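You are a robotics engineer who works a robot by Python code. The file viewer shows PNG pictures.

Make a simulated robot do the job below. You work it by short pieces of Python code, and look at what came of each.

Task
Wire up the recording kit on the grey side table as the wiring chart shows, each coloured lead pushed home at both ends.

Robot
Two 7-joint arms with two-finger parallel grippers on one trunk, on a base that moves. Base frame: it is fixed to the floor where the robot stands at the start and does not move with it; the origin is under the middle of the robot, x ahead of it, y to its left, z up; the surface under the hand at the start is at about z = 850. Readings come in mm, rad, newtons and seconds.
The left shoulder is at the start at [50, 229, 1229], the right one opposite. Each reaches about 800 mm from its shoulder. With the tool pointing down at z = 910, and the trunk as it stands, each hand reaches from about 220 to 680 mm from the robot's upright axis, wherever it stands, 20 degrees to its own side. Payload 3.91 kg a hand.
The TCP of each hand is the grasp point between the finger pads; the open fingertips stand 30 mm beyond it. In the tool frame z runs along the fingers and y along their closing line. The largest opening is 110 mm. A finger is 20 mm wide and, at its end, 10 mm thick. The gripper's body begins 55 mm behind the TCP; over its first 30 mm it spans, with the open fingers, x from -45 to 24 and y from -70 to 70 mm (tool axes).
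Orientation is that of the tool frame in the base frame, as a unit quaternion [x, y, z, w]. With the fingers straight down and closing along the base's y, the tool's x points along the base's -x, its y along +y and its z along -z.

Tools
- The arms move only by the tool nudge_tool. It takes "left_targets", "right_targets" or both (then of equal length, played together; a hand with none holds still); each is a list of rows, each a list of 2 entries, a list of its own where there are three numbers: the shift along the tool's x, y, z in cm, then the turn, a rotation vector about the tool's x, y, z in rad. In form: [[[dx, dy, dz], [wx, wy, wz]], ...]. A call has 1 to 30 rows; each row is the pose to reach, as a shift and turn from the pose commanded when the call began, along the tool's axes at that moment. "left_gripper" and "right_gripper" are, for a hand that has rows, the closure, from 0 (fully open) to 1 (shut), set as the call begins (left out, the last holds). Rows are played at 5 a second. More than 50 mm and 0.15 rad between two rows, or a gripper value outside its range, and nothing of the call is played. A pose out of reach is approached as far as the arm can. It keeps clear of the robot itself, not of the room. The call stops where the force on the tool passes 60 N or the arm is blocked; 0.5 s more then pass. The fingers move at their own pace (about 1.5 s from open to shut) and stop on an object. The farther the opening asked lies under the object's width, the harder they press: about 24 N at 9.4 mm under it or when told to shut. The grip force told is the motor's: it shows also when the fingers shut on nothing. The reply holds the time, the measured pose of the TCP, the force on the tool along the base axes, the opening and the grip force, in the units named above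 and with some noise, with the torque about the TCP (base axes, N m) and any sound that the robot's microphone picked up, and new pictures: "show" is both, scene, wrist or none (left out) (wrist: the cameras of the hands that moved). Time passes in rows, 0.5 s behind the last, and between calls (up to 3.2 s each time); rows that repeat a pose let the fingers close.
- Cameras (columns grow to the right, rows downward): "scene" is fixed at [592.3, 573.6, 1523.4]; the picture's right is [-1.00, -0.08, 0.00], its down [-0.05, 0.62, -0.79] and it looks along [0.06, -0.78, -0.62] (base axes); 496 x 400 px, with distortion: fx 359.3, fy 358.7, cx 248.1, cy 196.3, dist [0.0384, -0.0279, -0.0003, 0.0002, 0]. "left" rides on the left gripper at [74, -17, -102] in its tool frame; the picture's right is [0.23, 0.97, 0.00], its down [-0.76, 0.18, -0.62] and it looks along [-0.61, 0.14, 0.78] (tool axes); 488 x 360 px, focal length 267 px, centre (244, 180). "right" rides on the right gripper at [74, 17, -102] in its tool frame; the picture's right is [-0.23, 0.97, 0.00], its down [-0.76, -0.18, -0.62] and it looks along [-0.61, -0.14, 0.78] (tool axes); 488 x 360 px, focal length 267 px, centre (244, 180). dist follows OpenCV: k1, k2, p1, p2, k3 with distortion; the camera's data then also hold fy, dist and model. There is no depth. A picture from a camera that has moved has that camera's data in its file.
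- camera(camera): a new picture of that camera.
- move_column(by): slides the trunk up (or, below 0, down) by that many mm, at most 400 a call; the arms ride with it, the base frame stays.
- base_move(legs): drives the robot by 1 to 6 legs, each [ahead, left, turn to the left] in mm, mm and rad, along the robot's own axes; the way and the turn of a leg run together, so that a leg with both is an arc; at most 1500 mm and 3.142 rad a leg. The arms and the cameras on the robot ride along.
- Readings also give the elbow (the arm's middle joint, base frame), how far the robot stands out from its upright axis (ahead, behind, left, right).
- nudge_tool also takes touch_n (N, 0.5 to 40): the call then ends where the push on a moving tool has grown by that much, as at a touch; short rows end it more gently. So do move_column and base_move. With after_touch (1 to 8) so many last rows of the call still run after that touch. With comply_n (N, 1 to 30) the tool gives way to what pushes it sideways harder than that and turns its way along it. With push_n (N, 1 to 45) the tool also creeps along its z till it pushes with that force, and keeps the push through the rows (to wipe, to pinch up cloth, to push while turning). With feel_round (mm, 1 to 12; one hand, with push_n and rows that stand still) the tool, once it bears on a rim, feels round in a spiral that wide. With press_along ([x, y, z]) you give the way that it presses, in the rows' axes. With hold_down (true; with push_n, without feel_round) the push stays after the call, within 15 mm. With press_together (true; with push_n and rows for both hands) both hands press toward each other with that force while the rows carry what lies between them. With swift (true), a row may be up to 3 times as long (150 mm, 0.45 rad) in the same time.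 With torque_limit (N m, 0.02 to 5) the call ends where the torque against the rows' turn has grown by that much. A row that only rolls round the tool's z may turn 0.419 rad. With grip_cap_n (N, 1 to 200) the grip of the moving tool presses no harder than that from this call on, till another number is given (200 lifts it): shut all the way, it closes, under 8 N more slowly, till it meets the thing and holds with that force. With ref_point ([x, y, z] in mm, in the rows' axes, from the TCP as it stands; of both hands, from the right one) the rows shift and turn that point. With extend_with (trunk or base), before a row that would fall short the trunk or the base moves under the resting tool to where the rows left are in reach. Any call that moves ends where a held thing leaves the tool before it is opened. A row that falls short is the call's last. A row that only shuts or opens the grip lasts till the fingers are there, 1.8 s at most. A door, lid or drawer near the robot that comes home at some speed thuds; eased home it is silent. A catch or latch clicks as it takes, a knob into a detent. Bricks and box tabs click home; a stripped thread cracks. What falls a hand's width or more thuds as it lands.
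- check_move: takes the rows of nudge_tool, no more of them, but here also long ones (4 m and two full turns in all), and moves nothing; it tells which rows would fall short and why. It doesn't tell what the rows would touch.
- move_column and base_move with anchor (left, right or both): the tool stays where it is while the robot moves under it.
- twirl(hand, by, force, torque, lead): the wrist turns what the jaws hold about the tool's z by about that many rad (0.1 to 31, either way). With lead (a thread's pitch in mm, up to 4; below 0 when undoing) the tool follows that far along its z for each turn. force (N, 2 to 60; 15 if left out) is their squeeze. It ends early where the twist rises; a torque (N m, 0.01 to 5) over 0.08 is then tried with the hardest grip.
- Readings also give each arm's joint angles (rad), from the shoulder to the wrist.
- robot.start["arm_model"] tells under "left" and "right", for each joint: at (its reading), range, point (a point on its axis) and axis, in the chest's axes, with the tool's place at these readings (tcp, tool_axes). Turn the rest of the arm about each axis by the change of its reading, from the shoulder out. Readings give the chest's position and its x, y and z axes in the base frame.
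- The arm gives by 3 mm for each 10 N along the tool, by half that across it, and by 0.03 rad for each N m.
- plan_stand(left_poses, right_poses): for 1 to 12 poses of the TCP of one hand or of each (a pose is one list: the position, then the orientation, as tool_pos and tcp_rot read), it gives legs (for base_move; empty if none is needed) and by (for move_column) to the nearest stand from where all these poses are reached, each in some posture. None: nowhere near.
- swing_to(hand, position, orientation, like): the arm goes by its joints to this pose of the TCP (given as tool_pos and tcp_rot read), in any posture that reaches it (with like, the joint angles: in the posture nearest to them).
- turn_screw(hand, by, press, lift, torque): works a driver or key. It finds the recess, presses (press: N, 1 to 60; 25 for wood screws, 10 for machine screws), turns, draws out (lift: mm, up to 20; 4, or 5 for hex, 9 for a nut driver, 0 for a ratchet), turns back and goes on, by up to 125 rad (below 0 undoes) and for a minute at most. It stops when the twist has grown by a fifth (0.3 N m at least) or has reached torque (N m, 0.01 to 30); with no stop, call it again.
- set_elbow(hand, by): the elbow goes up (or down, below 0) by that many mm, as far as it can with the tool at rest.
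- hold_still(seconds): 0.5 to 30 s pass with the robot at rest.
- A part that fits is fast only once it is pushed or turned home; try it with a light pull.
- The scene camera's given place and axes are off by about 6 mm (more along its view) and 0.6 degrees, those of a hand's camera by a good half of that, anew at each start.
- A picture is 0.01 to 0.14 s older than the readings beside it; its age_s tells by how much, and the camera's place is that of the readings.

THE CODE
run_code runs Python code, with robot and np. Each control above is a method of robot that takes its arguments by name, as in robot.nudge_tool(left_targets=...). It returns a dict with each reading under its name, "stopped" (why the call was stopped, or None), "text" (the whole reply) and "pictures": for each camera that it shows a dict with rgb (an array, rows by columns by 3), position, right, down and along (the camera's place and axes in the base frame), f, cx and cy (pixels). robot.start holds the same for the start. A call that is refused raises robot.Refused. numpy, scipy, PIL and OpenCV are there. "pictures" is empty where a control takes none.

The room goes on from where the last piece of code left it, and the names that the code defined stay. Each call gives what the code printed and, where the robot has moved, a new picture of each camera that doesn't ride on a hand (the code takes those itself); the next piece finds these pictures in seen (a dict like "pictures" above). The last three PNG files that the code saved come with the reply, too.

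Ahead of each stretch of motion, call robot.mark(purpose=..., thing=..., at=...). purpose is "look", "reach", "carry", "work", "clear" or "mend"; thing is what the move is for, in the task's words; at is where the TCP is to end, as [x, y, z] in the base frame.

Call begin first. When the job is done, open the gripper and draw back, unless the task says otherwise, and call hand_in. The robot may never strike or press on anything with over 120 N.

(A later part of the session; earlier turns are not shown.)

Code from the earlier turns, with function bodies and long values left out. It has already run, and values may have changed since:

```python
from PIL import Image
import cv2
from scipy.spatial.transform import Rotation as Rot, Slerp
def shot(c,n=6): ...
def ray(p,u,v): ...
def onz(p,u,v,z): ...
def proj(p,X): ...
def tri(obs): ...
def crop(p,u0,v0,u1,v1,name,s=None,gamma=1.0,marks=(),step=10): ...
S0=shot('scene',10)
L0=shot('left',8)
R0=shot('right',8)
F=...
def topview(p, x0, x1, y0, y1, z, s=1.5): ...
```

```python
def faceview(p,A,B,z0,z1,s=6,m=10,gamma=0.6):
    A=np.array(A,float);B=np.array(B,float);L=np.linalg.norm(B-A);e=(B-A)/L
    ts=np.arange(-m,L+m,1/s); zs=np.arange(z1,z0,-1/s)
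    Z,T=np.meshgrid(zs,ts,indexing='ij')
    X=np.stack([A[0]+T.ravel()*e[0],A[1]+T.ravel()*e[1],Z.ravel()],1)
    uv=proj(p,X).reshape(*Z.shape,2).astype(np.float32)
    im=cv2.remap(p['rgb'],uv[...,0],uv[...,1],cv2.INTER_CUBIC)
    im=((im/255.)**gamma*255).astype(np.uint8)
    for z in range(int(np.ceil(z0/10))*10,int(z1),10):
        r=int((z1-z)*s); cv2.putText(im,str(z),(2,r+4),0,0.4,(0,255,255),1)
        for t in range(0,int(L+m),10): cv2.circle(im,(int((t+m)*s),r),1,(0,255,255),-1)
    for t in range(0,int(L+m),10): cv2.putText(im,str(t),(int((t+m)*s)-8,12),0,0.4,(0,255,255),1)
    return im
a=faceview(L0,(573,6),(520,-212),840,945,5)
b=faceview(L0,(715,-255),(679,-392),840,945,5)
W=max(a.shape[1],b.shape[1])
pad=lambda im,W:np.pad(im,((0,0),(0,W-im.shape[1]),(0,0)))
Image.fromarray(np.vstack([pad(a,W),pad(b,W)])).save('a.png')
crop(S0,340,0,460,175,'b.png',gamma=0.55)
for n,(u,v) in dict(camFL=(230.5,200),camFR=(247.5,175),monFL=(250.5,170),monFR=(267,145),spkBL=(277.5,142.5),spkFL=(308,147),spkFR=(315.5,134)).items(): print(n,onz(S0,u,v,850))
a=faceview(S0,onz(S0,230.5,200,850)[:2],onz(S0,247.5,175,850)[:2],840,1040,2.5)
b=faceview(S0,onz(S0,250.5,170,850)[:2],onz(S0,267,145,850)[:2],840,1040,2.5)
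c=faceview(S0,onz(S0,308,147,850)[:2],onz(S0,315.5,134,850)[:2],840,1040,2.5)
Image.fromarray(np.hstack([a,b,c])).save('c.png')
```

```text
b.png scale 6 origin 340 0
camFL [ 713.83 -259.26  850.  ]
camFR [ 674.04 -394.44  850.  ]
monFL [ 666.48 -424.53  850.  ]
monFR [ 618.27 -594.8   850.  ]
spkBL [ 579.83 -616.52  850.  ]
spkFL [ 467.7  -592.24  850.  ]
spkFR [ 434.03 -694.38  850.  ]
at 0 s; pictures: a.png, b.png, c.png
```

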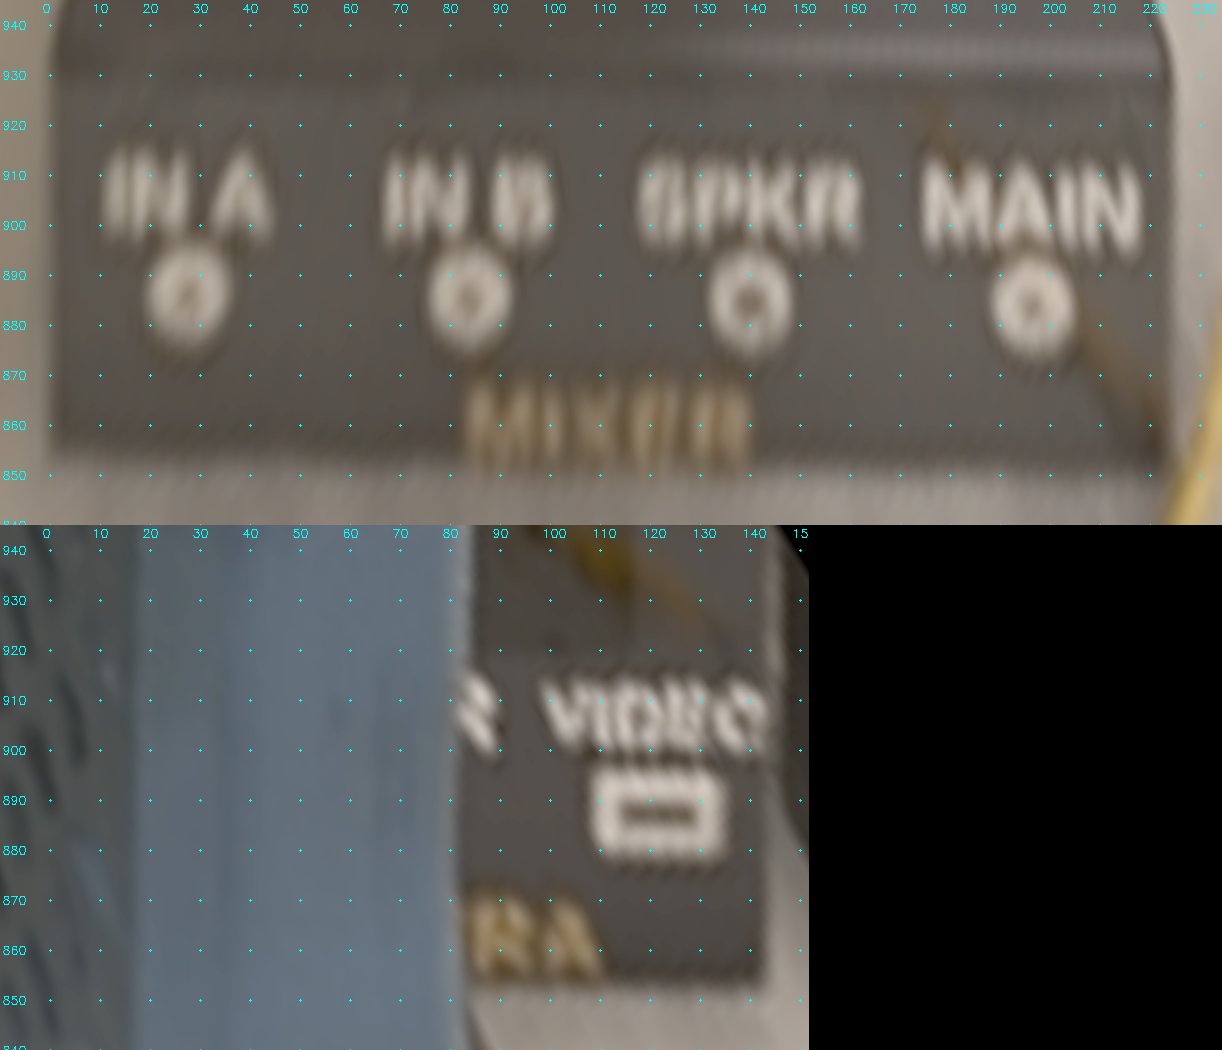

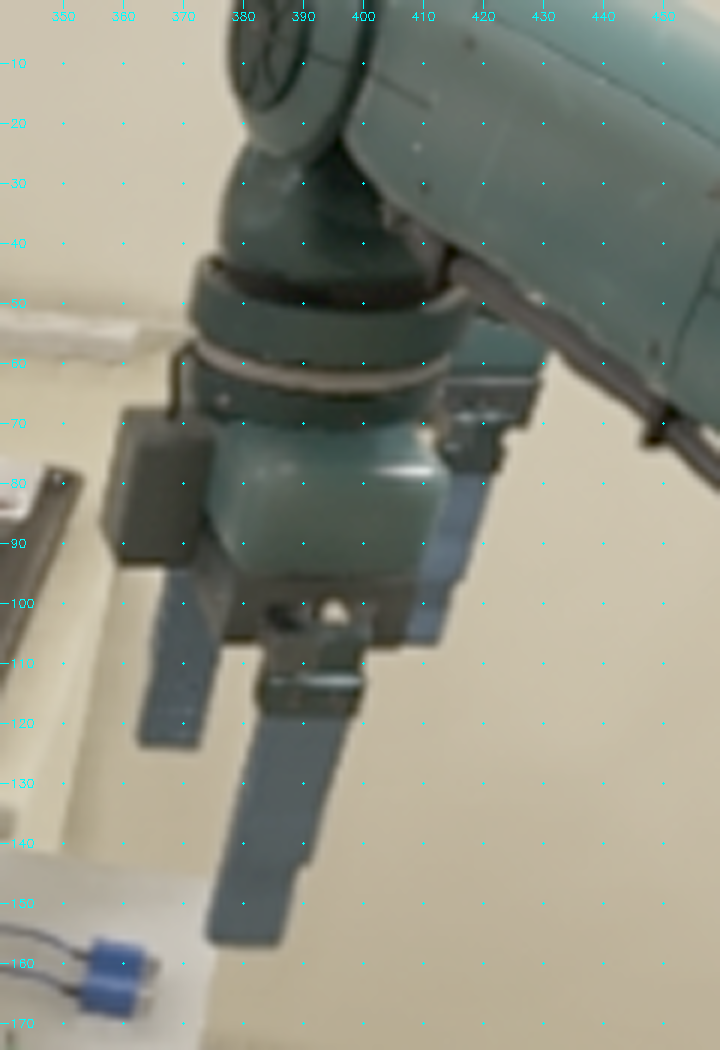

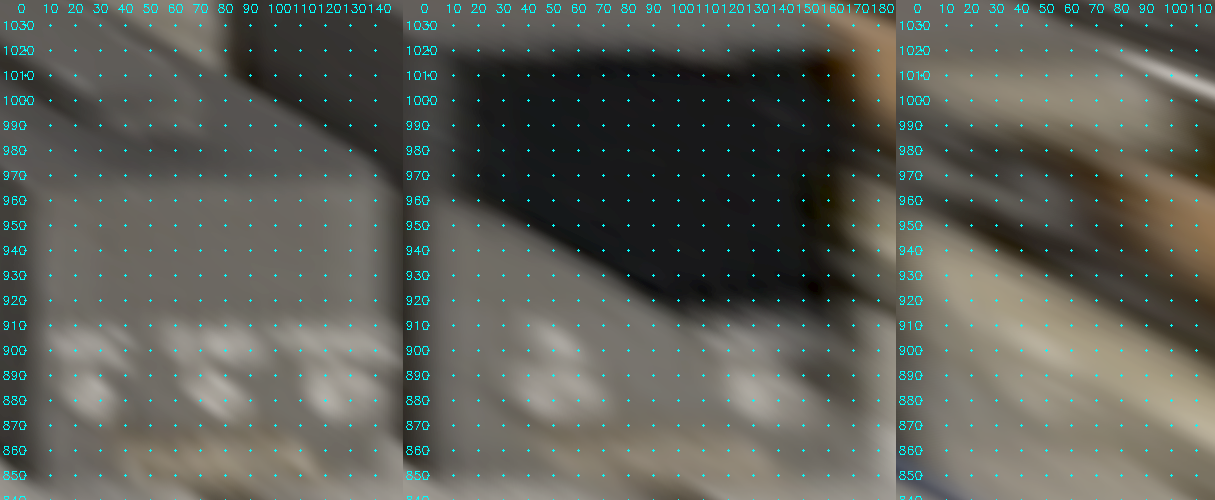

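```python
from scipy.optimize import least_squares
AM=robot.start['arm_model']
def fk(hand,q):
    m=AM[hand]; R=np.eye(3); t=np.zeros(3); pts=[]
    for i in range(7):
        p=np.array(m['point'][i]); a=np.array(m['axis'][i]); a=a/np.linalg.norm(a)
        pts.append(R@p+t)
        Ri=Rot.from_rotvec(a*(q[i]-m['at'][i])).as_matrix()
        t=R@(p-Ri@p)+t; R=R@Ri
    return R@np.array(m['tcp'])+t, R@np.array(m['tool_axes']).T, np.array(pts)
def Rz(d): return Rot.from_euler('z',d,degrees=True).as_matrix()
def Ry(d): return Rot.from_euler('y',d,degrees=True).as_matrix()
def Rx(d): return Rot.from_euler('x',d,degrees=True).as_matrix()
def ori(yaw,tilt,roll=0):
    # plug points along yaw; camera on the pin's side; fingers lean forward by tilt; roll>0 leans the hand to the right
    return Rz(yaw)@Rx(roll)@Ry(-tilt)@np.diag([1.,-1,-1])
def ik(hand,p,R,q0,chest=(0,0,1229),head=0):
    m=AM[hand]; lo,hi=np.array(m['range']).T; C=Rz(head)
    pl=C.T@(np.array(p)-chest); Rl=C.T@R; mid=(lo+hi)/2
    def f(q):
        pp,RR,_=fk(hand,q)
        return np.r_[pp-pl,300*Rot.from_matrix(Rl.T@RR).as_rotvec(),0.3*(q-q0),1.5*((q-mid)/(hi-lo)*2)**3]
    s=least_squares(f,np.clip(q0,lo+.01,hi-.01),bounds=(lo,hi),max_nfev=60)
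    pts=fk(hand,s.x)[2]@C.T+chest
    return s.x,np.linalg.norm(s.fun[:6]),np.min(np.minimum(s.x-lo,hi-s.x)),pts
def dirv(yaw): return np.array([np.cos(np.radians(yaw)),np.sin(np.radians(yaw)),0])
G=np.array([-5,0,26.])
seq=[('y2',(555,-406,856),-63,30,0),('INA',(546,-16,885),-14,30,0),('y1',(590,-388,856),-63,30,0),('OUT',(645,100,885),-3,30,0),
('r2',(548,178,856),62,30,0),('MAIN',(507,-180,885),-14,30,0),('r1',(582,160,856),62,25,0),('MIC',(688,-277,885),-16,25,22),
('g1',(421,-390,857),-97,30,0),('SPKR',(520,-125,885),-14,30,0),('g2',(382,-384,857),-97,35,0),('SP',(430,-638,885),-15,35,0),
('b1',(318,-465,858),-196,35,0),('VID',(665,-366,885),-16,35,0),('MON',(634,-468,885),-16,35,0)]
for ch,hd in [((0,0,1229),0),((70,0,1200),0)]:
    q=np.array(AM['right']['at']); print(ch,hd)
    for n,g,yw,tl,rl in seq:
        R=ori(yw,tl,rl); p=np.array(g)-R@G
        q,e,mg,pts=ik('right',p,R,q,np.array(ch),hd)
        print(n,q,round(e,1),round(mg,2),'elbow',pts[3].round())
```

```text
(0, 0, 1229) 0
y2 [ 1.51  0.7  -2.57  1.56 -2.86  0.85 -3.  ] 196.8 0.0 elbow [ 292. -421. 1197.]
INA [ 2.22 -0.4  -2.57  2.04 -2.32  0.75 -3.  ] 174.7 0.0 elbow [ 285.  -98. 1385.]
y1 [ 1.51  0.65 -2.57  1.46 -2.86  0.74 -3.  ] 200.9 0.0 elbow [ 302. -408. 1197.]
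OUT [ 1.85 -0.18 -2.57  1.42 -2.86  0.31 -3.  ] 224.3 0.0 elbow [ 346. -163. 1298.]
r2 [ 2.29 -0.4  -2.57  1.65 -2.86 -0.04 -3.  ] 310.4 0.0 elbow [ 272.  -98. 1402.]
MAIN [ 2.34 -0.4  -2.57  2.34 -2.22  0.87 -3.  ] 198.2 0.0 elbow [ 263.  -98. 1413.]
r1 [ 2.3  -0.4  -2.57  1.62 -2.86 -0.11 -3.  ] 324.2 0.0 elbow [ 270.  -98. 1404.]
MIC [ 1.26  0.22 -2.57  0.03 -2.86 -0.87 -3.  ] 164.2 0.0 elbow [ 335. -287. 1119.]
g1 [ 0.87  0.56 -2.57  0.03 -2.86 -0.8  -2.51] 330.2 0.0 elbow [ 244. -385. 1043.]
SPKR [ 1.14  0.01 -2.57  0.03 -2.86 -0.84 -3.  ] 331.0 0.0 elbow [ 325. -222. 1086.]
g2 [ 0.8   0.56 -2.57  0.03 -2.86 -0.7  -2.54] 358.7 0.0 elbow [ 231. -385. 1030.]
SP [ 0.98  0.75 -2.57  0.03 -2.86 -0.68 -3.  ] 328.1 0.0 elbow [ 235. -433. 1084.]
b1 [ 0.82  0.77 -2.57  0.03 -2.86 -1.76 -0.48] 228.0 0.0 elbow [ 208. -436. 1060.]
VID [ 1.31  0.75 -1.68  1.13 -2.15  0.81  0.97] 0.0 0.71 elbow [ 282. -425. 1165.]
MON [ 1.2   0.94 -1.51  1.12 -2.05  0.74  0.69] 0.0 0.81 elbow [ 235. -468. 1159.]
(70, 0, 1200) 0
y2 [ 1.67  0.62 -2.57  1.99 -2.49  1.33 -3.  ] 187.5 0.0 elbow [ 379. -400. 1208.]
INA [ 2.32 -0.4  -2.57  2.15 -2.34  0.68 -3.  ] 119.6 0.0 elbow [ 338.  -98. 1378.]
y1 [ 1.68  0.58 -2.57  1.91 -2.5   1.25 -3.  ] 191.3 0.0 elbow [ 386. -390. 1211.]
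OUT [ 2.25 -0.4  -2.57  1.85 -2.59  0.48 -3.  ] 187.0 0.0 elbow [ 350.  -98. 1363.]
r2 [ 2.47 -0.4  -2.47  1.85 -2.86  0.01 -3.  ] 279.0 0.0 elbow [ 306.  -96. 1410.]
MAIN [ 2.43 -0.4  -2.57  2.45 -2.24  0.81 -3.  ] 138.7 0.0 elbow [ 317.  -98. 1401.]
r1 [ 2.37 -0.4  -2.57  1.69 -2.86 -0.14 -3.  ] 288.6 0.0 elbow [ 328.  -98. 1390.]
MIC [ 1.7   0.44 -2.57  1.18 -2.86 -0.07 -3.  ] 210.0 0.0 elbow [ 405. -350. 1219.]
g1 [ 1.81  0.79 -2.57  2.15 -2.04  1.4  -3.  ] 72.3 0.0 elbow [ 344. -441. 1238.]
SPKR [ 2.39 -0.4  -2.57  2.36 -2.27  0.77 -3.  ] 123.4 0.0 elbow [ 323.  -98. 1395.]
g2 [ 1.79  0.8  -2.57  2.22 -2.03  1.49 -3.  ] 46.0 0.0 elbow [ 342. -444. 1232.]
SP [ 1.19  0.79 -2.57  1.61 -2.86  1.46 -3.  ] 424.0 0.0 elbow [ 324. -441. 1101.]
b1 [ 1.07  1.46 -1.54  1.65 -1.4   1.65 -2.7 ] 0.0 0.3 elbow [ 168. -535. 1174.]
VID [ 1.14  0.98 -1.4   1.56 -2.34  1.02  1.05] 0.0 0.53 elbow [ 292. -476. 1125.]
MON [ 1.08  1.2  -1.35  1.52 -2.19  0.85  0.83] 0.0 0.67 elbow [ 238. -510. 1142.]
at 0 s; pictures: none, as the robot has not moved
```

```python
for ch,hd in [((0,0,1229),0),((0,0,1130),0),((70,0,1229),0)]:
    q=np.array([1.2,.9,-1.3,1.3,-1.8,1.0,0.7]); print(ch,hd)
    for n,g,yw,tl,rl in seq:
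        R=ori(yw,tl,rl); p=np.array(g)-R@G
        q,e,mg,pts=ik('right',p,R,np.array([1.2,.9,-1.3,1.3,-1.8,1.0,0.7 if n!='b1' else 2.5]),np.array(ch),hd)
        print(n,q,round(e,1),round(mg,2),'elbow',pts[3].round())
def pose(g,yw,tl,rl=0):
    R=ori(yw,tl,rl); return np.array(g,float)-R@G,R
def pl(p,R): return [float(x) for x in list(p)+list(Rot.from_matrix(R).as_quat())]
r=robot.plan_stand(right_poses=[pl(*pose(*s[1:])) for s in seq[:12]]); print(r['text'])
```

```text
(0, 0, 1229) 0
y2 [ 1.27  0.83 -1.7   1.35 -2.25  1.28  1.85] 0.0 0.62 elbow [ 263. -444. 1161.]
INA [ 1.4   0.16 -1.84  1.43 -2.25  1.29  1.72] 0.0 0.57 elbow [ 353. -261. 1171.]
y1 [ 1.3   0.7  -1.73  1.17 -2.19  1.26  1.8 ] 0.0 0.67 elbow [ 291. -413. 1160.]
OUT [ 1.27 -0.4  -1.58  0.35 -2.22  1.01  1.  ] 6.0 0.0 elbow [ 315.  -90. 1146.]
r2 [ 1.19 -0.19 -1.58  0.78 -1.84  0.83 -0.09] 0.0 0.21 elbow [ 329. -151. 1117.]
MAIN [ 1.29  0.72 -1.73  1.87 -2.43  1.29  1.6 ] 0.0 0.44 elbow [ 286. -418. 1157.]
r1 [ 1.22 -0.37 -1.52  0.34 -1.67  0.92 -0.42] 0.1 0.03 elbow [ 315.  -98. 1133.]
MIC [ 1.2   0.61 -1.39  0.91 -1.71  0.79  0.62] 0.0 0.87 elbow [ 299. -390. 1136.]
g1 [ 1.23  0.97 -1.71  1.72 -2.14  1.62  2.56] 0.0 0.39 elbow [ 229. -474. 1163.]
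SPKR [ 1.35  0.53 -1.8   1.75 -2.37  1.3   1.68] 0.0 0.49 elbow [ 320. -369. 1165.]
g2 [ 1.21  0.99 -1.76  1.85 -2.2   1.72  2.68] 0.0 0.29 elbow [ 223. -477. 1160.]
SP [ 0.64  1.58 -1.2   1.41 -1.57  0.41  0.15] 0.0 0.99 elbow [  66. -539. 1220.]
b1 [ 1.54  0.91 -2.57  0.91 -0.75  1.5   3.  ] 64.3 0.0 elbow [ 248. -467. 1206.]
VID [ 1.26  0.75 -1.59  1.13 -2.19  0.84  0.94] 0.0 0.68 elbow [ 279. -426. 1156.]
MON [ 1.18  0.94 -1.47  1.12 -2.07  0.75  0.68] 0.0 0.79 elbow [ 234. -468. 1155.]
(0, 0, 1130) 0
y2 [ 1.5   0.91 -1.73  1.5  -2.13  1.44  1.79] 0.0 0.56 elbow [ 255. -462. 1112.]
INA [ 1.63  0.19 -1.82  1.54 -2.04  1.37  1.7 ] 0.0 0.6 elbow [ 358. -270. 1143.]
y1 [ 1.51  0.78 -1.76  1.33 -2.09  1.42  1.76] 0.0 0.59 elbow [ 284. -433. 1113.]
OUT [ 1.49 -0.32 -1.68  0.56 -1.99  1.17  1.05] 0.0 0.08 elbow [ 337. -113. 1106.]
r2 [ 1.38 -0.12 -1.57  0.99 -1.76  0.97  0.04] 0.0 0.28 elbow [ 350. -173. 1073.]
MAIN [ 1.55  0.76 -1.73  1.98 -2.18  1.39  1.57] 0.0 0.53 elbow [ 289. -427. 1122.]
r1 [ 1.4  -0.22 -1.54  0.69 -1.65  1.06 -0.19] 0.0 0.18 elbow [ 344. -142. 1081.]
MIC [ 1.37  0.69 -1.39  1.06 -1.71  0.96  0.72] 0.0 1.03 elbow [ 297. -411. 1082.]
g1 [ 1.59  1.04 -1.86  1.86 -1.94  1.74  2.54] 0.0 0.27 elbow [ 224. -487. 1127.]
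SPKR [ 1.61  0.56 -1.79  1.87 -2.14  1.39  1.65] 0.0 0.62 elbow [ 322. -378. 1135.]
g2 [ 1.6   1.06 -1.93  2.01 -1.97  1.82  2.67] 0.0 0.19 elbow [ 219. -490. 1128.]
SP [ 0.84  1.72 -1.16  1.54 -1.54  0.65  0.14] 0.0 0.85 elbow [  35. -538. 1154.]
b1 [ 1.8   0.99 -2.57  0.97 -0.86  1.73  3.  ] 88.0 0.0 elbow [ 229. -482. 1155.]
VID [ 1.44  0.83 -1.56  1.27 -2.09  1.02  0.88] 0.0 0.77 elbow [ 273. -444. 1100.]
MON [ 1.35  1.03 -1.45  1.26 -2.01  0.96  0.64] 0.0 0.85 elbow [ 224. -484. 1094.]
(70, 0, 1229) 0
y2 [ 1.18  1.02 -1.64  1.68 -2.35  1.37  1.97] 0.0 0.51 elbow [ 286. -482. 1159.]
INA [ 1.41  0.21 -1.89  1.7  -2.3   1.4   1.93] 0.0 0.56 elbow [ 422. -274. 1174.]
y1 [ 1.25  0.9  -1.7   1.54 -2.3   1.35  1.95] 0.0 0.57 elbow [ 318. -458. 1160.]
OUT [ 1.34 -0.18 -1.78  0.96 -2.21  1.17  1.41] 0.0 0.22 elbow [ 412. -154. 1155.]
r2 [ 1.18 -0.06 -1.65  1.2  -2.06  0.87  0.29] 0.0 0.34 elbow [ 404. -191. 1109.]
MAIN [ 1.23  0.8  -1.75  2.12 -2.53  1.41  1.74] 0.0 0.33 elbow [ 336. -437. 1149.]
r1 [ 1.21 -0.1  -1.62  1.01 -1.91  0.94  0.09] 0.0 0.3 elbow [ 406. -177. 1119.]
MIC [ 1.12  0.85 -1.38  1.35 -1.91  0.79  0.91] 0.0 0.95 elbow [ 319. -449. 1137.]
g1 [ 1.09  1.13 -1.62  1.98 -2.23  1.68  2.66] 0.0 0.33 elbow [ 253. -500. 1158.]
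SPKR [ 1.33  0.59 -1.84  2.01 -2.45  1.42  1.85] 0.0 0.41 elbow [ 380. -385. 1161.]
g2 [ 1.04  1.13 -1.66  2.1  -2.29  1.78  2.78] 0.0 0.22 elbow [ 249. -501. 1151.]
SP [ 0.55  1.77 -1.32  1.59 -1.44  0.21  0.1 ] 0.0 0.8 elbow [ 103. -537. 1267.]
b1 [ 1.61  1.13 -2.57  1.16 -0.88  1.42  3.  ] 85.1 0.0 elbow [ 262. -505. 1217.]
VID [ 1.16  0.96 -1.5   1.51 -2.36  0.94  1.11] 0.0 0.5 elbow [ 298. -472. 1153.]
MON [ 1.02  1.16 -1.35  1.48 -2.23  0.8   0.85] 0.0 0.63 elbow [ 242. -506. 1159.]
legs: [[150.0, 75.0, 0.0]]
by: 0.0
at 0 s; pictures: scene
```

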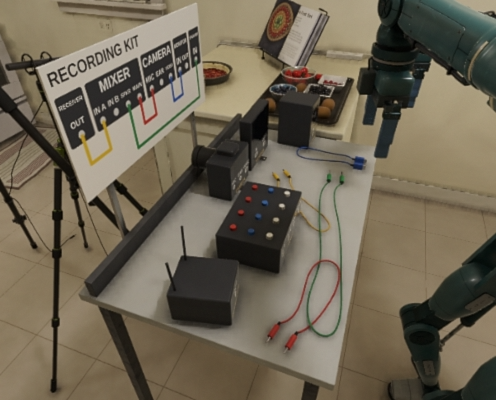

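```python
CAM={'left':dict(p=np.array([74,-17,-102.]),r=np.array([.23,.97,0]),d=np.array([-.76,.18,-.62]),a=np.array([-.61,.14,.78])),
     'right':dict(p=np.array([74,17,-102.]),r=np.array([-.23,.97,0]),d=np.array([-.76,-.18,-.62]),a=np.array([-.61,-.14,.78]))}
def campic(hand,p,R):
    c=CAM[hand]; return dict(position=p+R@c['p'],right=R@c['r'],down=R@c['d'],along=R@c['a'],f=266.9,cx=244,cy=180)
chest=np.array([120,60,1229.])
T=np.array([[665,99,885],[600,100,885],[566,-21,885],[500,-5,885],[527,-185,885],[450,-160,885]])
lo,hi=np.array(AM['left']['range']).T; q0=np.array(AM['left']['at'])
def f(q):
    p,R,pts=fk('left',q); p=p+chest; pts=pts+chest
    c=campic('left',p,R); uv=proj(c,T); dep=(T-c['position'])@c['along']
    tips=np.array([p+R@np.array([0,s*65,30]) for s in (1,-1)]+[c['position'],pts[5]])
    relu=lambda x:np.maximum(x,0)
    d=T.mean(0)-c['position'];d/=np.linalg.norm(d)
    return np.r_[15*(q-q0),0.3*(c['position']-[520,340,1000])*[1,1,2],300*relu(0.85-d@c['along']),relu(uv[:,1]-165),relu(30-uv[:,1]),relu(150-uv[:,0]),relu(uv[:,0]-320),3*relu(285-tips[:,1]),3*relu(930-tips[:,2]),600*relu(0.3-(q-lo)),600*relu(0.3-(hi-q)),relu(340-pts[3,1])]
rng=np.random.default_rng(0);res=[]
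for i in range(25):
    s=least_squares(f,np.clip(q0+rng.normal(0,.8,7),lo+.05,hi-.05),bounds=(lo,hi),max_nfev=80);res.append((s.cost,s.x))
res.sort(key=lambda a:a[0])
for c,q in res[:8]:
    p,R,pts=fk('left',q);p=p+chest
    print(round(c),q,'tcp',p.round(),'z',R[:,2],'x',R[:,0],'cam',campic('left',p,R)['position'].round(),'elb',(pts[3]+chest).round(),'rot',np.degrees(Rot.from_matrix(R@np.diag([-1,1,-1])).magnitude()).round())
print(onz(L0,295,27,20),onz(R0,386,20,20),onz(R0,187,9,20),onz(S0,392,392,20),onz(S0,405,315,450))
```

```text
761 [ 0.98  1.08 -1.69  1.31  0.04  1.25 -2.27] tcp [544. 318. 932.] z [ 0.06 -1.   -0.08] x [ 0.   -0.08  1.  ] cam [ 554.  415. 1014.] elb [ 304.  554. 1137.] rot 120.0
761 [ 0.98  1.08 -1.69  1.31  0.04  1.25 -2.27] tcp [544. 318. 932.] z [ 0.06 -1.   -0.08] x [ 0.   -0.08  1.  ] cam [ 554.  415. 1014.] elb [ 304.  554. 1137.] rot 120.0
761 [ 0.98  1.08 -1.69  1.31  0.04  1.25 -2.27] tcp [544. 318. 932.] z [ 0.06 -1.   -0.08] x [ 0.   -0.08  1.  ] cam [ 554.  415. 1014.] elb [ 304.  554. 1137.] rot 120.0
761 [ 0.98  1.08 -1.69  1.31  0.04  1.25 -2.27] tcp [544. 318. 932.] z [ 0.06 -1.   -0.08] x [ 0.   -0.08  1.  ] cam [ 554.  415. 1014.] elb [ 304.  554. 1137.] rot 120.0
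761 [ 0.98  1.08 -1.69  1.31  0.04  1.25 -2.27] tcp [544. 318. 932.] z [ 0.06 -1.   -0.08] x [ 0.   -0.08  1.  ] cam [ 554.  415. 1014.] elb [ 304.  554. 1137.] rot 120.0
761 [ 0.98  1.08 -1.69  1.31  0.04  1.25 -2.27] tcp [544. 318. 932.] z [ 0.06 -1.   -0.08] x [ 0.   -0.08  1.  ] cam [ 554.  415. 1014.] elb [ 304.  554. 1137.] rot 120.0
761 [ 0.98  1.08 -1.69  1.31  0.04  1.25 -2.27] tcp [544. 318. 932.] z [ 0.06 -1.   -0.08] x [ 0.   -0.08  1.  ] cam [ 554.  415. 1014.] elb [ 304.  554. 1137.] rot 120.0
761 [ 0.98  1.08 -1.69  1.31  0.04  1.25 -2.27] tcp [544. 318. 932.] z [ 0.06 -1.   -0.08] x [ 0.   -0.08  1.  ] cam [ 554.  415. 1014.] elb [ 304.  554. 1137.] rot 120.0
[488.58 212.18  20.  ] [491.92 186.41  20.  ] [ 272.46 -588.67   20.  ] [  76.73 -125.56   20.  ] [ 122.31 -183.66  450.  ]
at 0 s; pictures: none, as the robot has not moved
```

```python
from scipy.interpolate import PchipInterpolator
ST=dict(robot.start)
def upd(r):
    for k,v in r.items():
        if k not in('pictures',): ST[k]=v
    return r
def cur(h='right'): return np.array(ST[h+'_tool_pos'],float),Rot.from_quat(ST[h+'_tcp_rot']).as_matrix()
def rows(poses,h='right',base=None):
    p0,R0_=cur(h) if base is None else base
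    return [[[float(x) for x in R0_.T@(p-p0)/10],[float(x) for x in Rot.from_matrix(R0_.T@R).as_rotvec()]] for p,R in poses]
def spline(ws,N=400):
    W=np.array([list(w[0])+list(w[1:]) for w in ws],float)
    d=np.maximum(np.linalg.norm(np.diff(W[:,:3],axis=0),axis=1)/45,np.linalg.norm(np.diff(W[:,3:],axis=0),axis=1)/8)**0.8+1e-3
    t=np.r_[0,np.cumsum(d)]; V=PchipInterpolator(t,W)(np.linspace(0,t[-1],N))
    return [pose(v[:3],*v[3:]) for v in V]
def sample(D,v=40,w=0.135,n=None,ease=2):
    ds=[max(np.linalg.norm(b[0]-a[0])/v,Rot.from_matrix(a[1].T@b[1]).magnitude()/w)+1e-9 for a,b in zip(D,D[1:])]
    s=np.r_[0,np.cumsum(ds)]
    prof=lambda n:np.minimum(1,np.minimum(np.arange(n)+1,n-np.arange(n))/(ease+.5))
    if n is None:
        n=1
        while prof(n).sum()<s[-1]: n+=1
    c=np.cumsum(prof(n));c=c/c[-1]*s[-1]
    return [D[min(len(D)-1,int(np.argmin(abs(s-x))))] for x in c]
sh=np.array([120,60,0])
ws=[((273,-356,1148),180,0,0),((330,-400,1100),90,10,0),((400,-440,1050),0,20,0)]+[(np.array(s[1])-sh,)+s[2:] for s in seq[:12]]
r=robot.check_move(right_targets=rows([pose(*w) for w in ws[1:9]]));print(r['text'])
r=robot.check_move(right_targets=rows([pose(*w) for w in ws[1:4]+ws[9:]]));print(r['text'])
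```

```text
right hand would fall short: row 2, 3, 4, 5, 6, 7, 8 (row 2: joint 7 at its end (1 is at the shoulder); short by 53.0 mm and 2.688 rad; another posture of the arm reaches the last pose; with extend_with the robot looks for a place from which the rows are in reach)
right hand would fall short: row 2, 3, 4, 5, 6, 7, 8, 9 (row 2: joint 7 at its end (1 is at the shoulder); short by 53.0 mm and 2.688 rad; another posture of the arm reaches the last pose; with extend_with the robot looks for a place from which the rows are in reach)
at 0 s; pictures: scene
```

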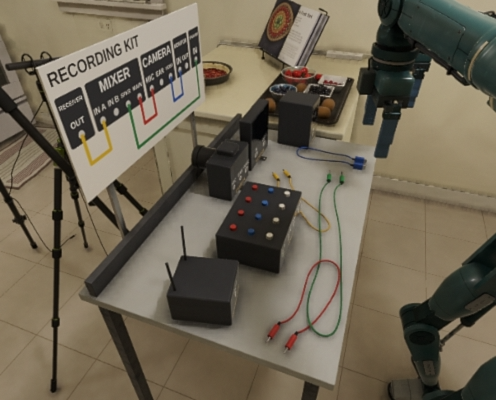

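```python
def rows(poses,h='right',base=None):
    p0,R0_=cur(h) if base is None else base
    out=[];prev=np.zeros(3)
    for p,R in poses:
        w=Rot.from_matrix(R0_.T@R).as_rotvec();a=np.linalg.norm(w)
        if a>1e-6:
            w2=w*(a-2*np.pi)/a
            if np.linalg.norm(w2-prev)<np.linalg.norm(w-prev): w=w2
        prev=w; out.append([[float(x) for x in R0_.T@(p-p0)/10],[float(x) for x in w]])
    return out
print(np.array(rows([pose(*w) for w in ws[1:5]])))
r=robot.check_move(right_targets=rows([pose(*w) for w in ws[1:10]]));print(r['text'])
r=robot.check_move(right_targets=rows([pose(*w) for w in ws[1:4]+ws[10:]]));print(r['text'])
```

```text
[[[ -5.63  -4.38   4.73]
  [ -0.14   0.14   1.57]]

 [[-12.2   -8.44   9.76]
  [ -0.55  -0.     3.1 ]]

 [[-15.73 -10.32  29.27]
  [ -1.08  -0.66   4.01]]

 [[-14.46  28.13  26.44]
  [ -0.87  -0.11   3.26]]]
every row is in reach
every row is in reach
at 0 s; pictures: scene
```

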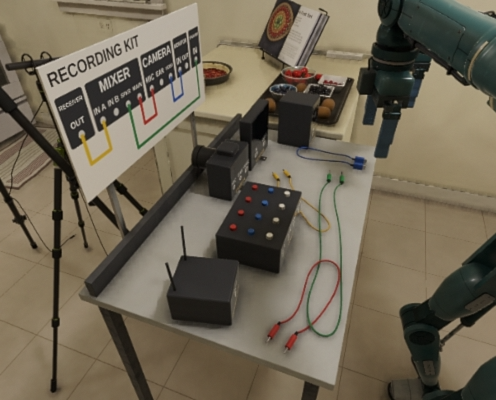

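```python
robot.mark(purpose='reach',thing='yellow lead',at=[394,-296,1174])
r=upd(robot.base_move(legs=[[120,60,0]]));print(r['text'])
def shot(c,n=6):
    rs=[robot.camera(camera=c) for i in range(n)]; ps=[r['pictures'][c] for r in rs]
    p=dict(ps[-1]); p['rgb']=np.mean([q['rgb'].astype(float) for q in ps],0).round().astype(np.uint8)
    for k in ['position','right','down','along']: p[k]=np.mean([q[k] for q in ps],0)
    p['cam']=c; p['tcp']=cur('right'); p['ltcp']=cur('left'); p['open']=ST['right_opening']
    return p
S0['cam']='scene';L0['cam']='left';R0['cam']='right'
L1=shot('left');R1=shot('right')
print(robot.camera(camera='right')['text'])
crop(L1,0,0,488,260,'a.png',gamma=0.7,step=20,s=3);crop(R1,0,0,488,260,'b.png',gamma=0.7,step=20,s=3)
```

```text
t: 1.6
left_tool_pos: [536.8, 32.2, 1228.7]
left_tcp_rot: [0.0, 1.0, -0.001, 0.0]
left_force: [-0.3, -0.8, 0.7]
left_ft_torque: [0.0, -0.03, 0.02]
left_opening: 110.0
left_grip_force: 0.0
left_joint angles: [2.091, 0.147, -1.625, 1.436, -1.065, 1.662, -1.84]
left_elbow: [440.0, 313.5, 1381.5]
right_tool_pos: [394.8, -295.3, 1173.9]
right_tcp_rot: [-0.001, 1.0, 0.001, 0.0]
right_force: [0.0, -0.1, 0.2]
right_ft_torque: [0.01, -0.01, 0.02]
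right_opening: 110.1
right_grip_force: 0.1
right_joint angles: [0.374, 1.641, 0.136, 2.285, -1.169, 1.902, -2.368]
right_elbow: [177.3, -479.3, 1257.9]
trunk travel left (down, up): [-449.0, 54.0]
robot x, y, heading: [120.3, 62.2, -0.002]
stands out: [461.0, 295.0, 311.0, 603.0]
chest position: [120.5, 59.7, 1228.6]
chest axes: [[1.0, 0.0001, -0.0004], [-0.0001, 1.0, -0.0001], [0.0004, 0.0001, 1.0]]
taken
a.png scale 3 origin 0 0
b.png scale 3 origin 0 0
at 2 s; pictures: scene, a.png, b.png
```

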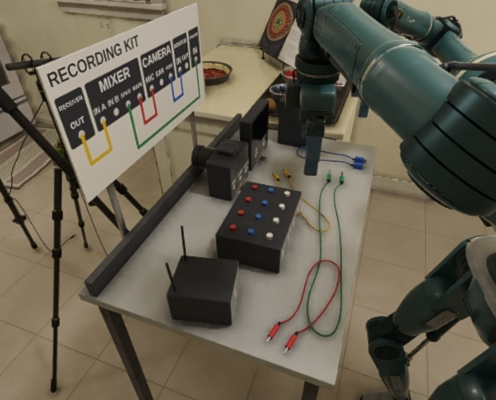

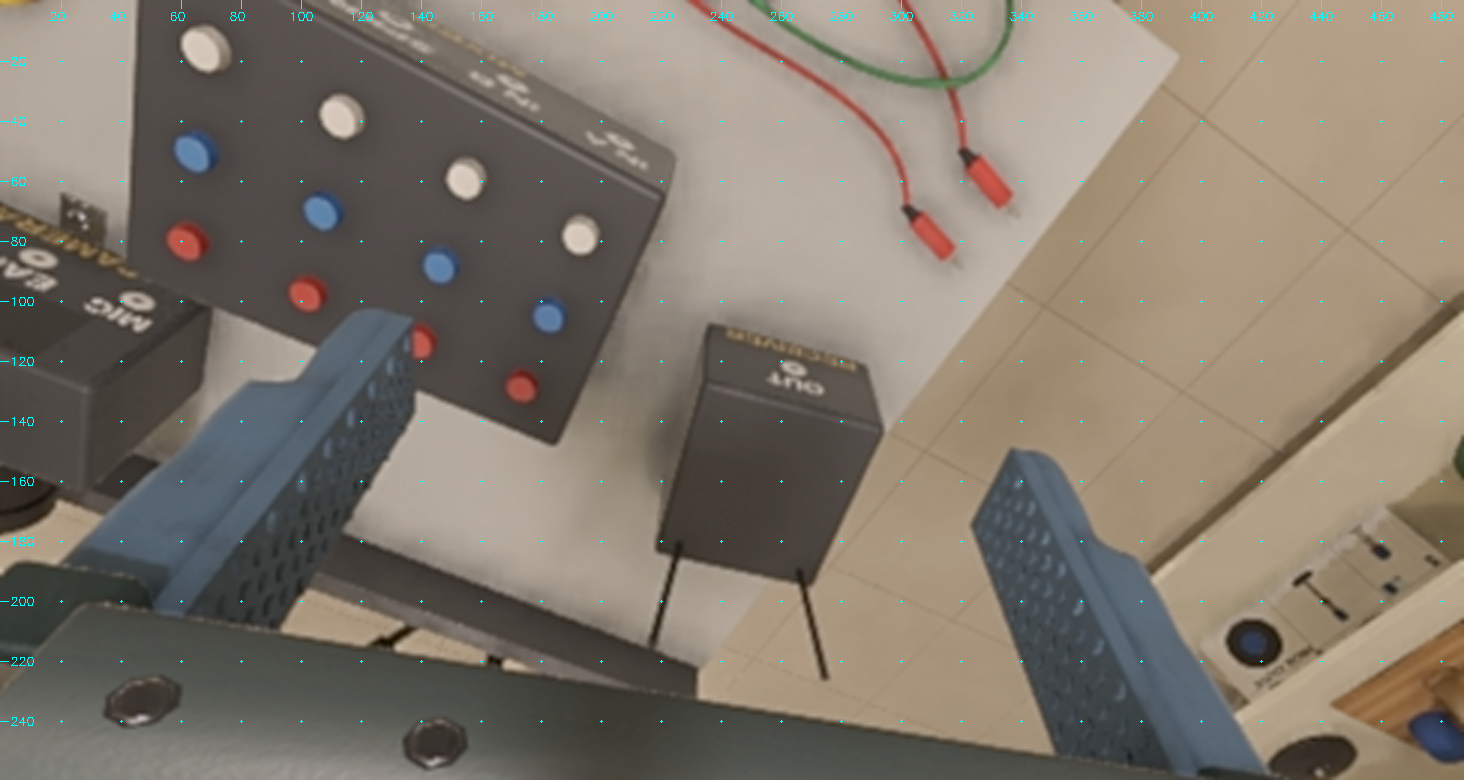

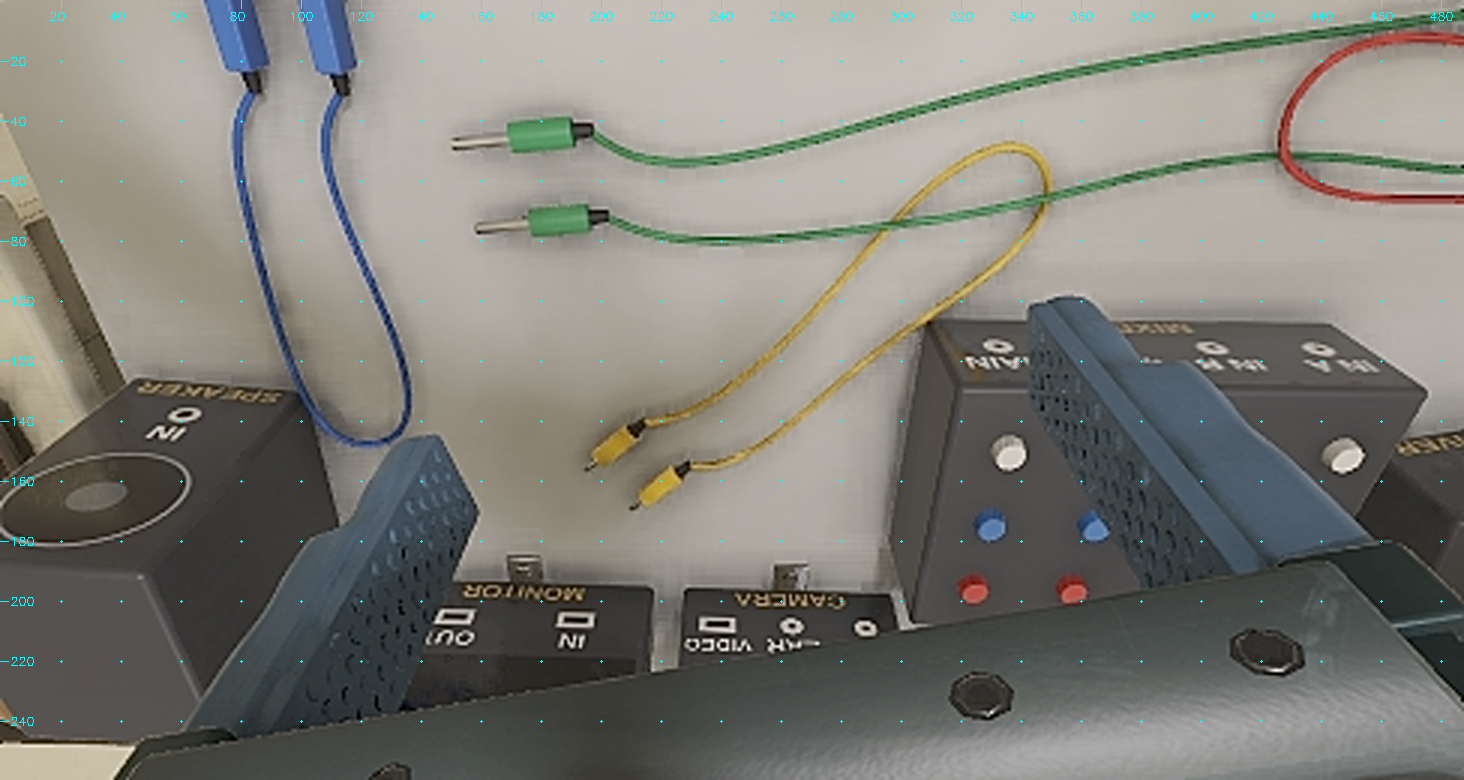

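```python
def frame(z,x):
    z=np.array(z,float);z/=np.linalg.norm(z);x=np.array(x,float);x-=z*(x@z);x/=np.linalg.norm(x);return np.stack([x,np.cross(z,x),z],1)
def gpath(ps,Ra,Rb,N=300):
    ps=np.array(ps,float);t=np.r_[0,np.cumsum(np.linalg.norm(np.diff(ps,axis=0),axis=1)+1e-3)];t/=t[-1];u=np.linspace(0,1,N)
    return list(zip(PchipInterpolator(t,ps)(u),Slerp([0,1],Rot.from_matrix([Ra,Rb]))(u).as_matrix()))
RL=frame([0.15,-0.98,-0.1],[0,0,1])
DL=gpath([cur('left')[0],(525,230,1130),(515,295,945)],cur('left')[1],RL)
def gp(h='right'): p,R=cur(h); return p+R@G
DR=spline([(gp(),180,0,0),((480,-360,1080),50,12,0),((550,-400,960),-63,30,0)])
PR=sample(DR);print(len(PR))
n1=19
PL=sample(DL,n=n1)
r=robot.check_move(left_targets=rows(PL,'left'),right_targets=rows(PR[:n1]));print(r['text'])
q=np.array(ST['left_joint angles'])
for p,R in PL[::3]:
    q,e,mg,pts=ik('left',p,R,q,np.array(ST['chest position']));print(q,round(e,1),pts[3].round(),pts[5].round())
```

```text
34
every row is in reach
[ 2.14  0.19 -1.71  1.47 -0.98  1.59 -1.86] 0.0 [ 431.  329. 1393.] [ 541.   50. 1417.]
[ 2.02  0.53 -1.65  1.66 -0.92  1.52 -1.74] 0.0 [ 422.  427. 1347.] [ 563.  165. 1387.]
[ 1.8   0.84 -1.55  1.77 -0.87  1.45 -1.68] 0.0 [ 386.  506. 1279.] [ 575.  278. 1331.]
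[ 1.5   1.07 -1.39  1.81 -0.8   1.35 -1.67] 0.0 [ 337.  551. 1220.] [ 570.  364. 1257.]
[ 1.08  1.21 -1.18  1.8  -0.67  1.21 -1.74] 0.0 [ 286.  572. 1175.] [ 550.  429. 1162.]
[ 0.54  1.21 -0.87  1.71 -0.52  1.11 -1.86] 0.0 [ 245.  573. 1129.] [ 517.  471. 1052.]
[ 0.15  1.04 -0.55  1.59 -0.52  1.11 -1.87] 0.0 [ 212.  550. 1066.] [486. 482. 964.]
at 2 s; pictures: scene
```

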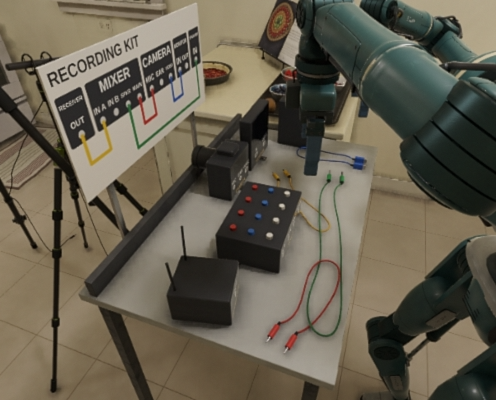

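```python
def brief(r,h='right'):
    p,R=cur(h); print('t',r['t'],'stop',r['stopped'],'tcp',p,'g',p+R@G,'F',r[h+'_force'],'T',r[h+'_ft_torque'],'open',r[h+'_opening'],'grip',r[h+'_grip_force'],'q',r[h+'_joint angles'],'elb',r[h+'_elbow'])
    known=('t:','left_','right_','trunk','robot x','stands','chest')
    for l in r['text'].split('\n'):
        if not l.startswith(known) or 'mean' in l: print('  >>',l)
robot.mark(purpose='reach',thing='yellow lead',at=[float(x) for x in PR[-1][0]])
r=upd(robot.nudge_tool(left_targets=rows(PL,'left'),right_targets=rows(PR[:n1])));brief(r);brief(r,'left')
print(PR[n1-1][0])
L2=shot('left');R2=shot('right')
crop(L2,0,0,488,260,'a.png',gamma=0.7,step=20,s=3);crop(R2,0,0,488,260,'b.png',gamma=0.7,step=20,s=3)
```

```text
t 5.8 stop None tcp [ 482.6 -363.2 1101.2] g [ 483.32 -362.6  1074.74] F [0.7, -0.4, 0.3] T [0.02, 0.0, 0.0] open 110.1 grip 0.0 q [0.257, 1.93, -0.314, 2.0, -1.168, 1.192, -0.469] elb [163.8, -463.2, 1332.3]
  >> left joints allow a turn about the tool's z of: [0.698, -5.585]
  >> right joints allow a turn about the tool's z of: [4.014, -2.618]
t 5.8 stop None tcp [514.3 295.1 945.4] g [518.27 270.04 937.83] F [-0.3, -0.1, 0.2] T [-0.01, -0.02, -0.01] open 110.0 grip 0.0 q [0.97, 1.222, -1.696, 1.6, 0.082, 1.011, -2.32] elb [273.7, 574.7, 1156.1]
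  >> left joints allow a turn about the tool's z of: [0.698, -5.585]
  >> right joints allow a turn about the tool's z of: [4.014, -2.618]
[ 483.83 -363.6  1101.1 ]
a.png scale 3 origin 0 0
b.png scale 3 origin 0 0
at 6 s; pictures: scene, a.png, b.png
```

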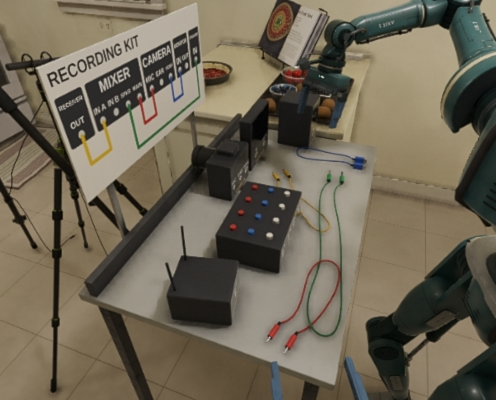

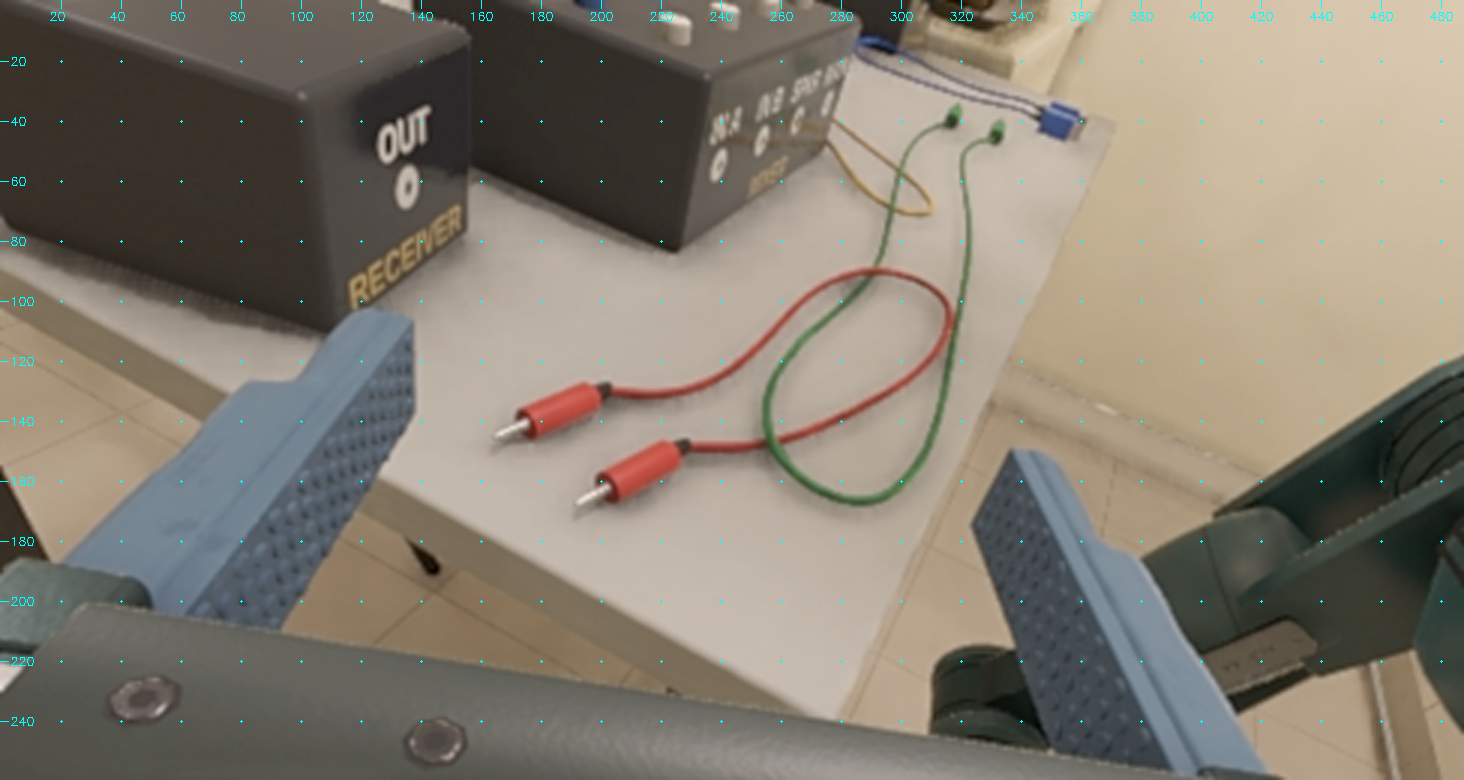

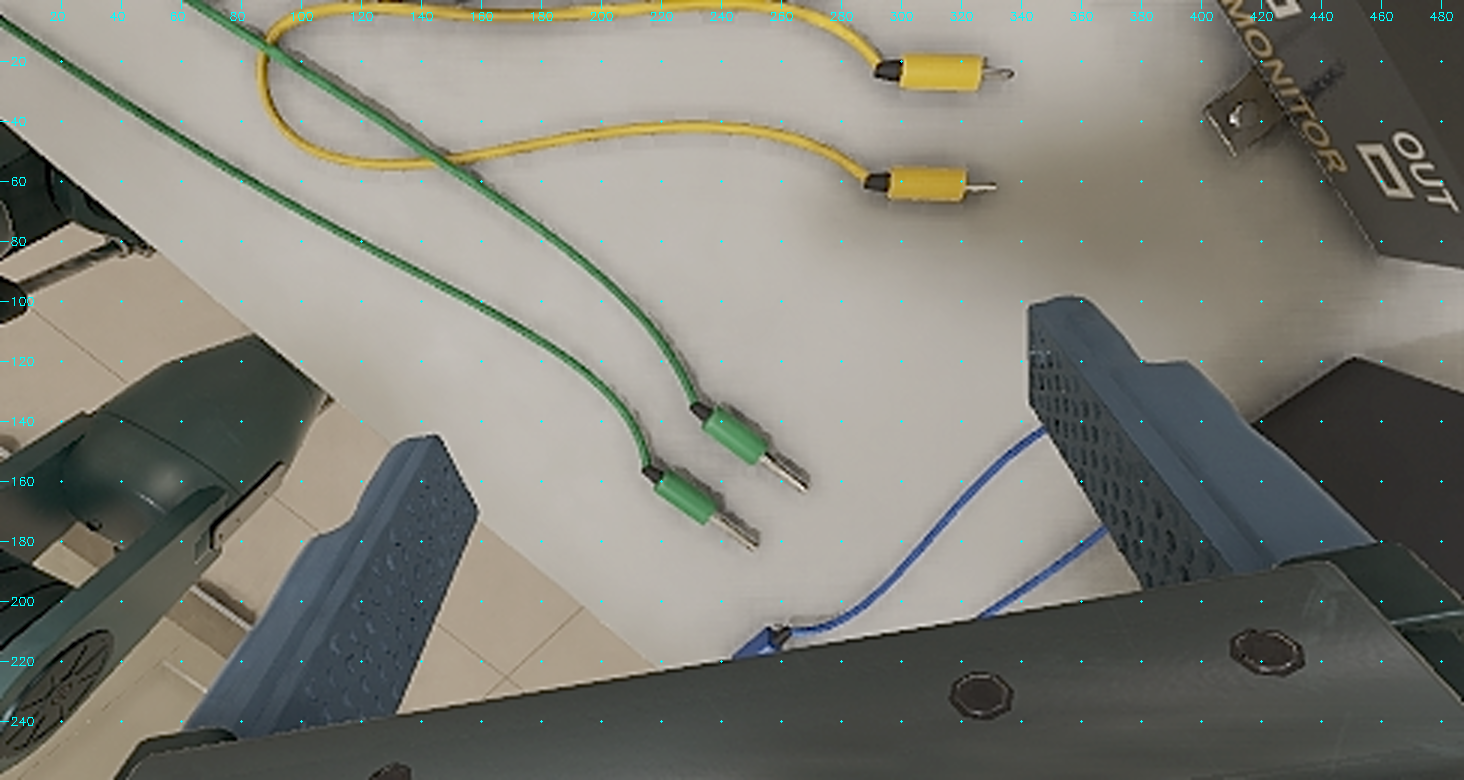

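```python
def colmask(p,col):
    hsv=cv2.cvtColor(p['rgb'],cv2.COLOR_RGB2HSV).astype(int);h,s,v=hsv[...,0],hsv[...,1],hsv[...,2]
    return {'y':(h>17)&(h<33)&(s>120)&(v>70),'g':(h>50)&(h<85)&(s>90)&(v>35),'b':(h>103)&(h<125)&(s>140)&(v>50),'r':((h<8)|(h>172))&(s>120)&(v>60)}[col]
print(tri([(R0,249.5,190.5),(R1,204.5,148),(R2,308.5,61)]),tri([(R0,261,201),(R1,219,162),(R2,312.7,23.7)]))
print(tri([(R0,257.3,185.5),(R1,211.5,141.5),(R2,291.7,60.3)]))
def go(ws,grip=None,v=40,w=0.135,n=None,hold=0,**kw):
    global LASTW
    P_=sample(spline([nowW()]+ws),v,w,n); P_=P_+[P_[-1]]*hold
    a=dict(right_targets=rows(P_),**kw)
    if grip is not None: a['right_gripper']=float(1-grip/110)
    r=upd(robot.nudge_tool(**a)); LASTW=ws[-1]; brief(r); w_=nowW(); print('   rows',len(P_),'now',w_[0],np.array(w_[1:])); return r
LASTW=(None,40,0,0)
def nowW():
    p,R=cur(); e=Rot.from_matrix(R@np.diag([1.,-1,-1])).as_euler('ZXY',degrees=True)
    yaw=e[0]+360*np.round((LASTW[1]-e[0])/360)
    return (p+R@G,yaw,-e[2],e[1])
def mark(purpose,thing,w): robot.mark(purpose=purpose,thing=thing,at=[float(x) for x in pose(*w)[0]])
def brief(r,h='right'):
    p,R=cur(h); print('t',r['t'],'stop',r['stopped'],'F',r[h+'_force'],'T',r[h+'_ft_torque'],'open',r[h+'_opening'],'grip',r[h+'_grip_force'],'q',r[h+'_joint angles'],'elb',r[h+'_elbow'])
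    known=('t:','left_','right_','trunk','robot x','stands','chest','left joints','right joints')
    for l in r['text'].split('\n'):
        if not l.startswith(known) or 'mean' in l: print('  >>',l)
print(nowW())
w=((558,-407,905),-63,28,0)
mark('reach','yellow lead',w)
go([w],grip=30)
R3=shot('right')
crop(R3,0,0,488,260,'a.png',gamma=0.7,step=20,s=3);crop(R3,170,30,340,200,'b.png',gamma=0.7)
```

```text
(array([ 549.79, -404.37,  861.99]), array([3.41, 2.01, 3.56])) (array([ 583.66, -386.54,  863.23]), array([3.98, 2.73, 4.45]))
(array([ 540.07, -386.84,  862.37]), array([2.79, 2.09, 3.91]))
(array([ 483.32, -362.6 , 1074.74]), np.float64(42.479214871198074), np.float64(12.904521158580323), np.float64(-0.08711566599939634))
t 9.6 stop None F [0.9, 0.3, -0.3] T [-0.01, 0.02, -0.03] open 29.7 grip 0.0 q [-1.012, 2.115, 0.363, 1.857, -2.047, 0.984, 2.082] elb [320.6, -430.1, 1300.5]
   rows 16 now [ 556.96 -406.55  904.12] [-62.84  28.14  -0.32]
a.png scale 3 origin 0 0
b.png scale 6 origin 170 30
at 10 s; pictures: scene, a.png, b.png
```

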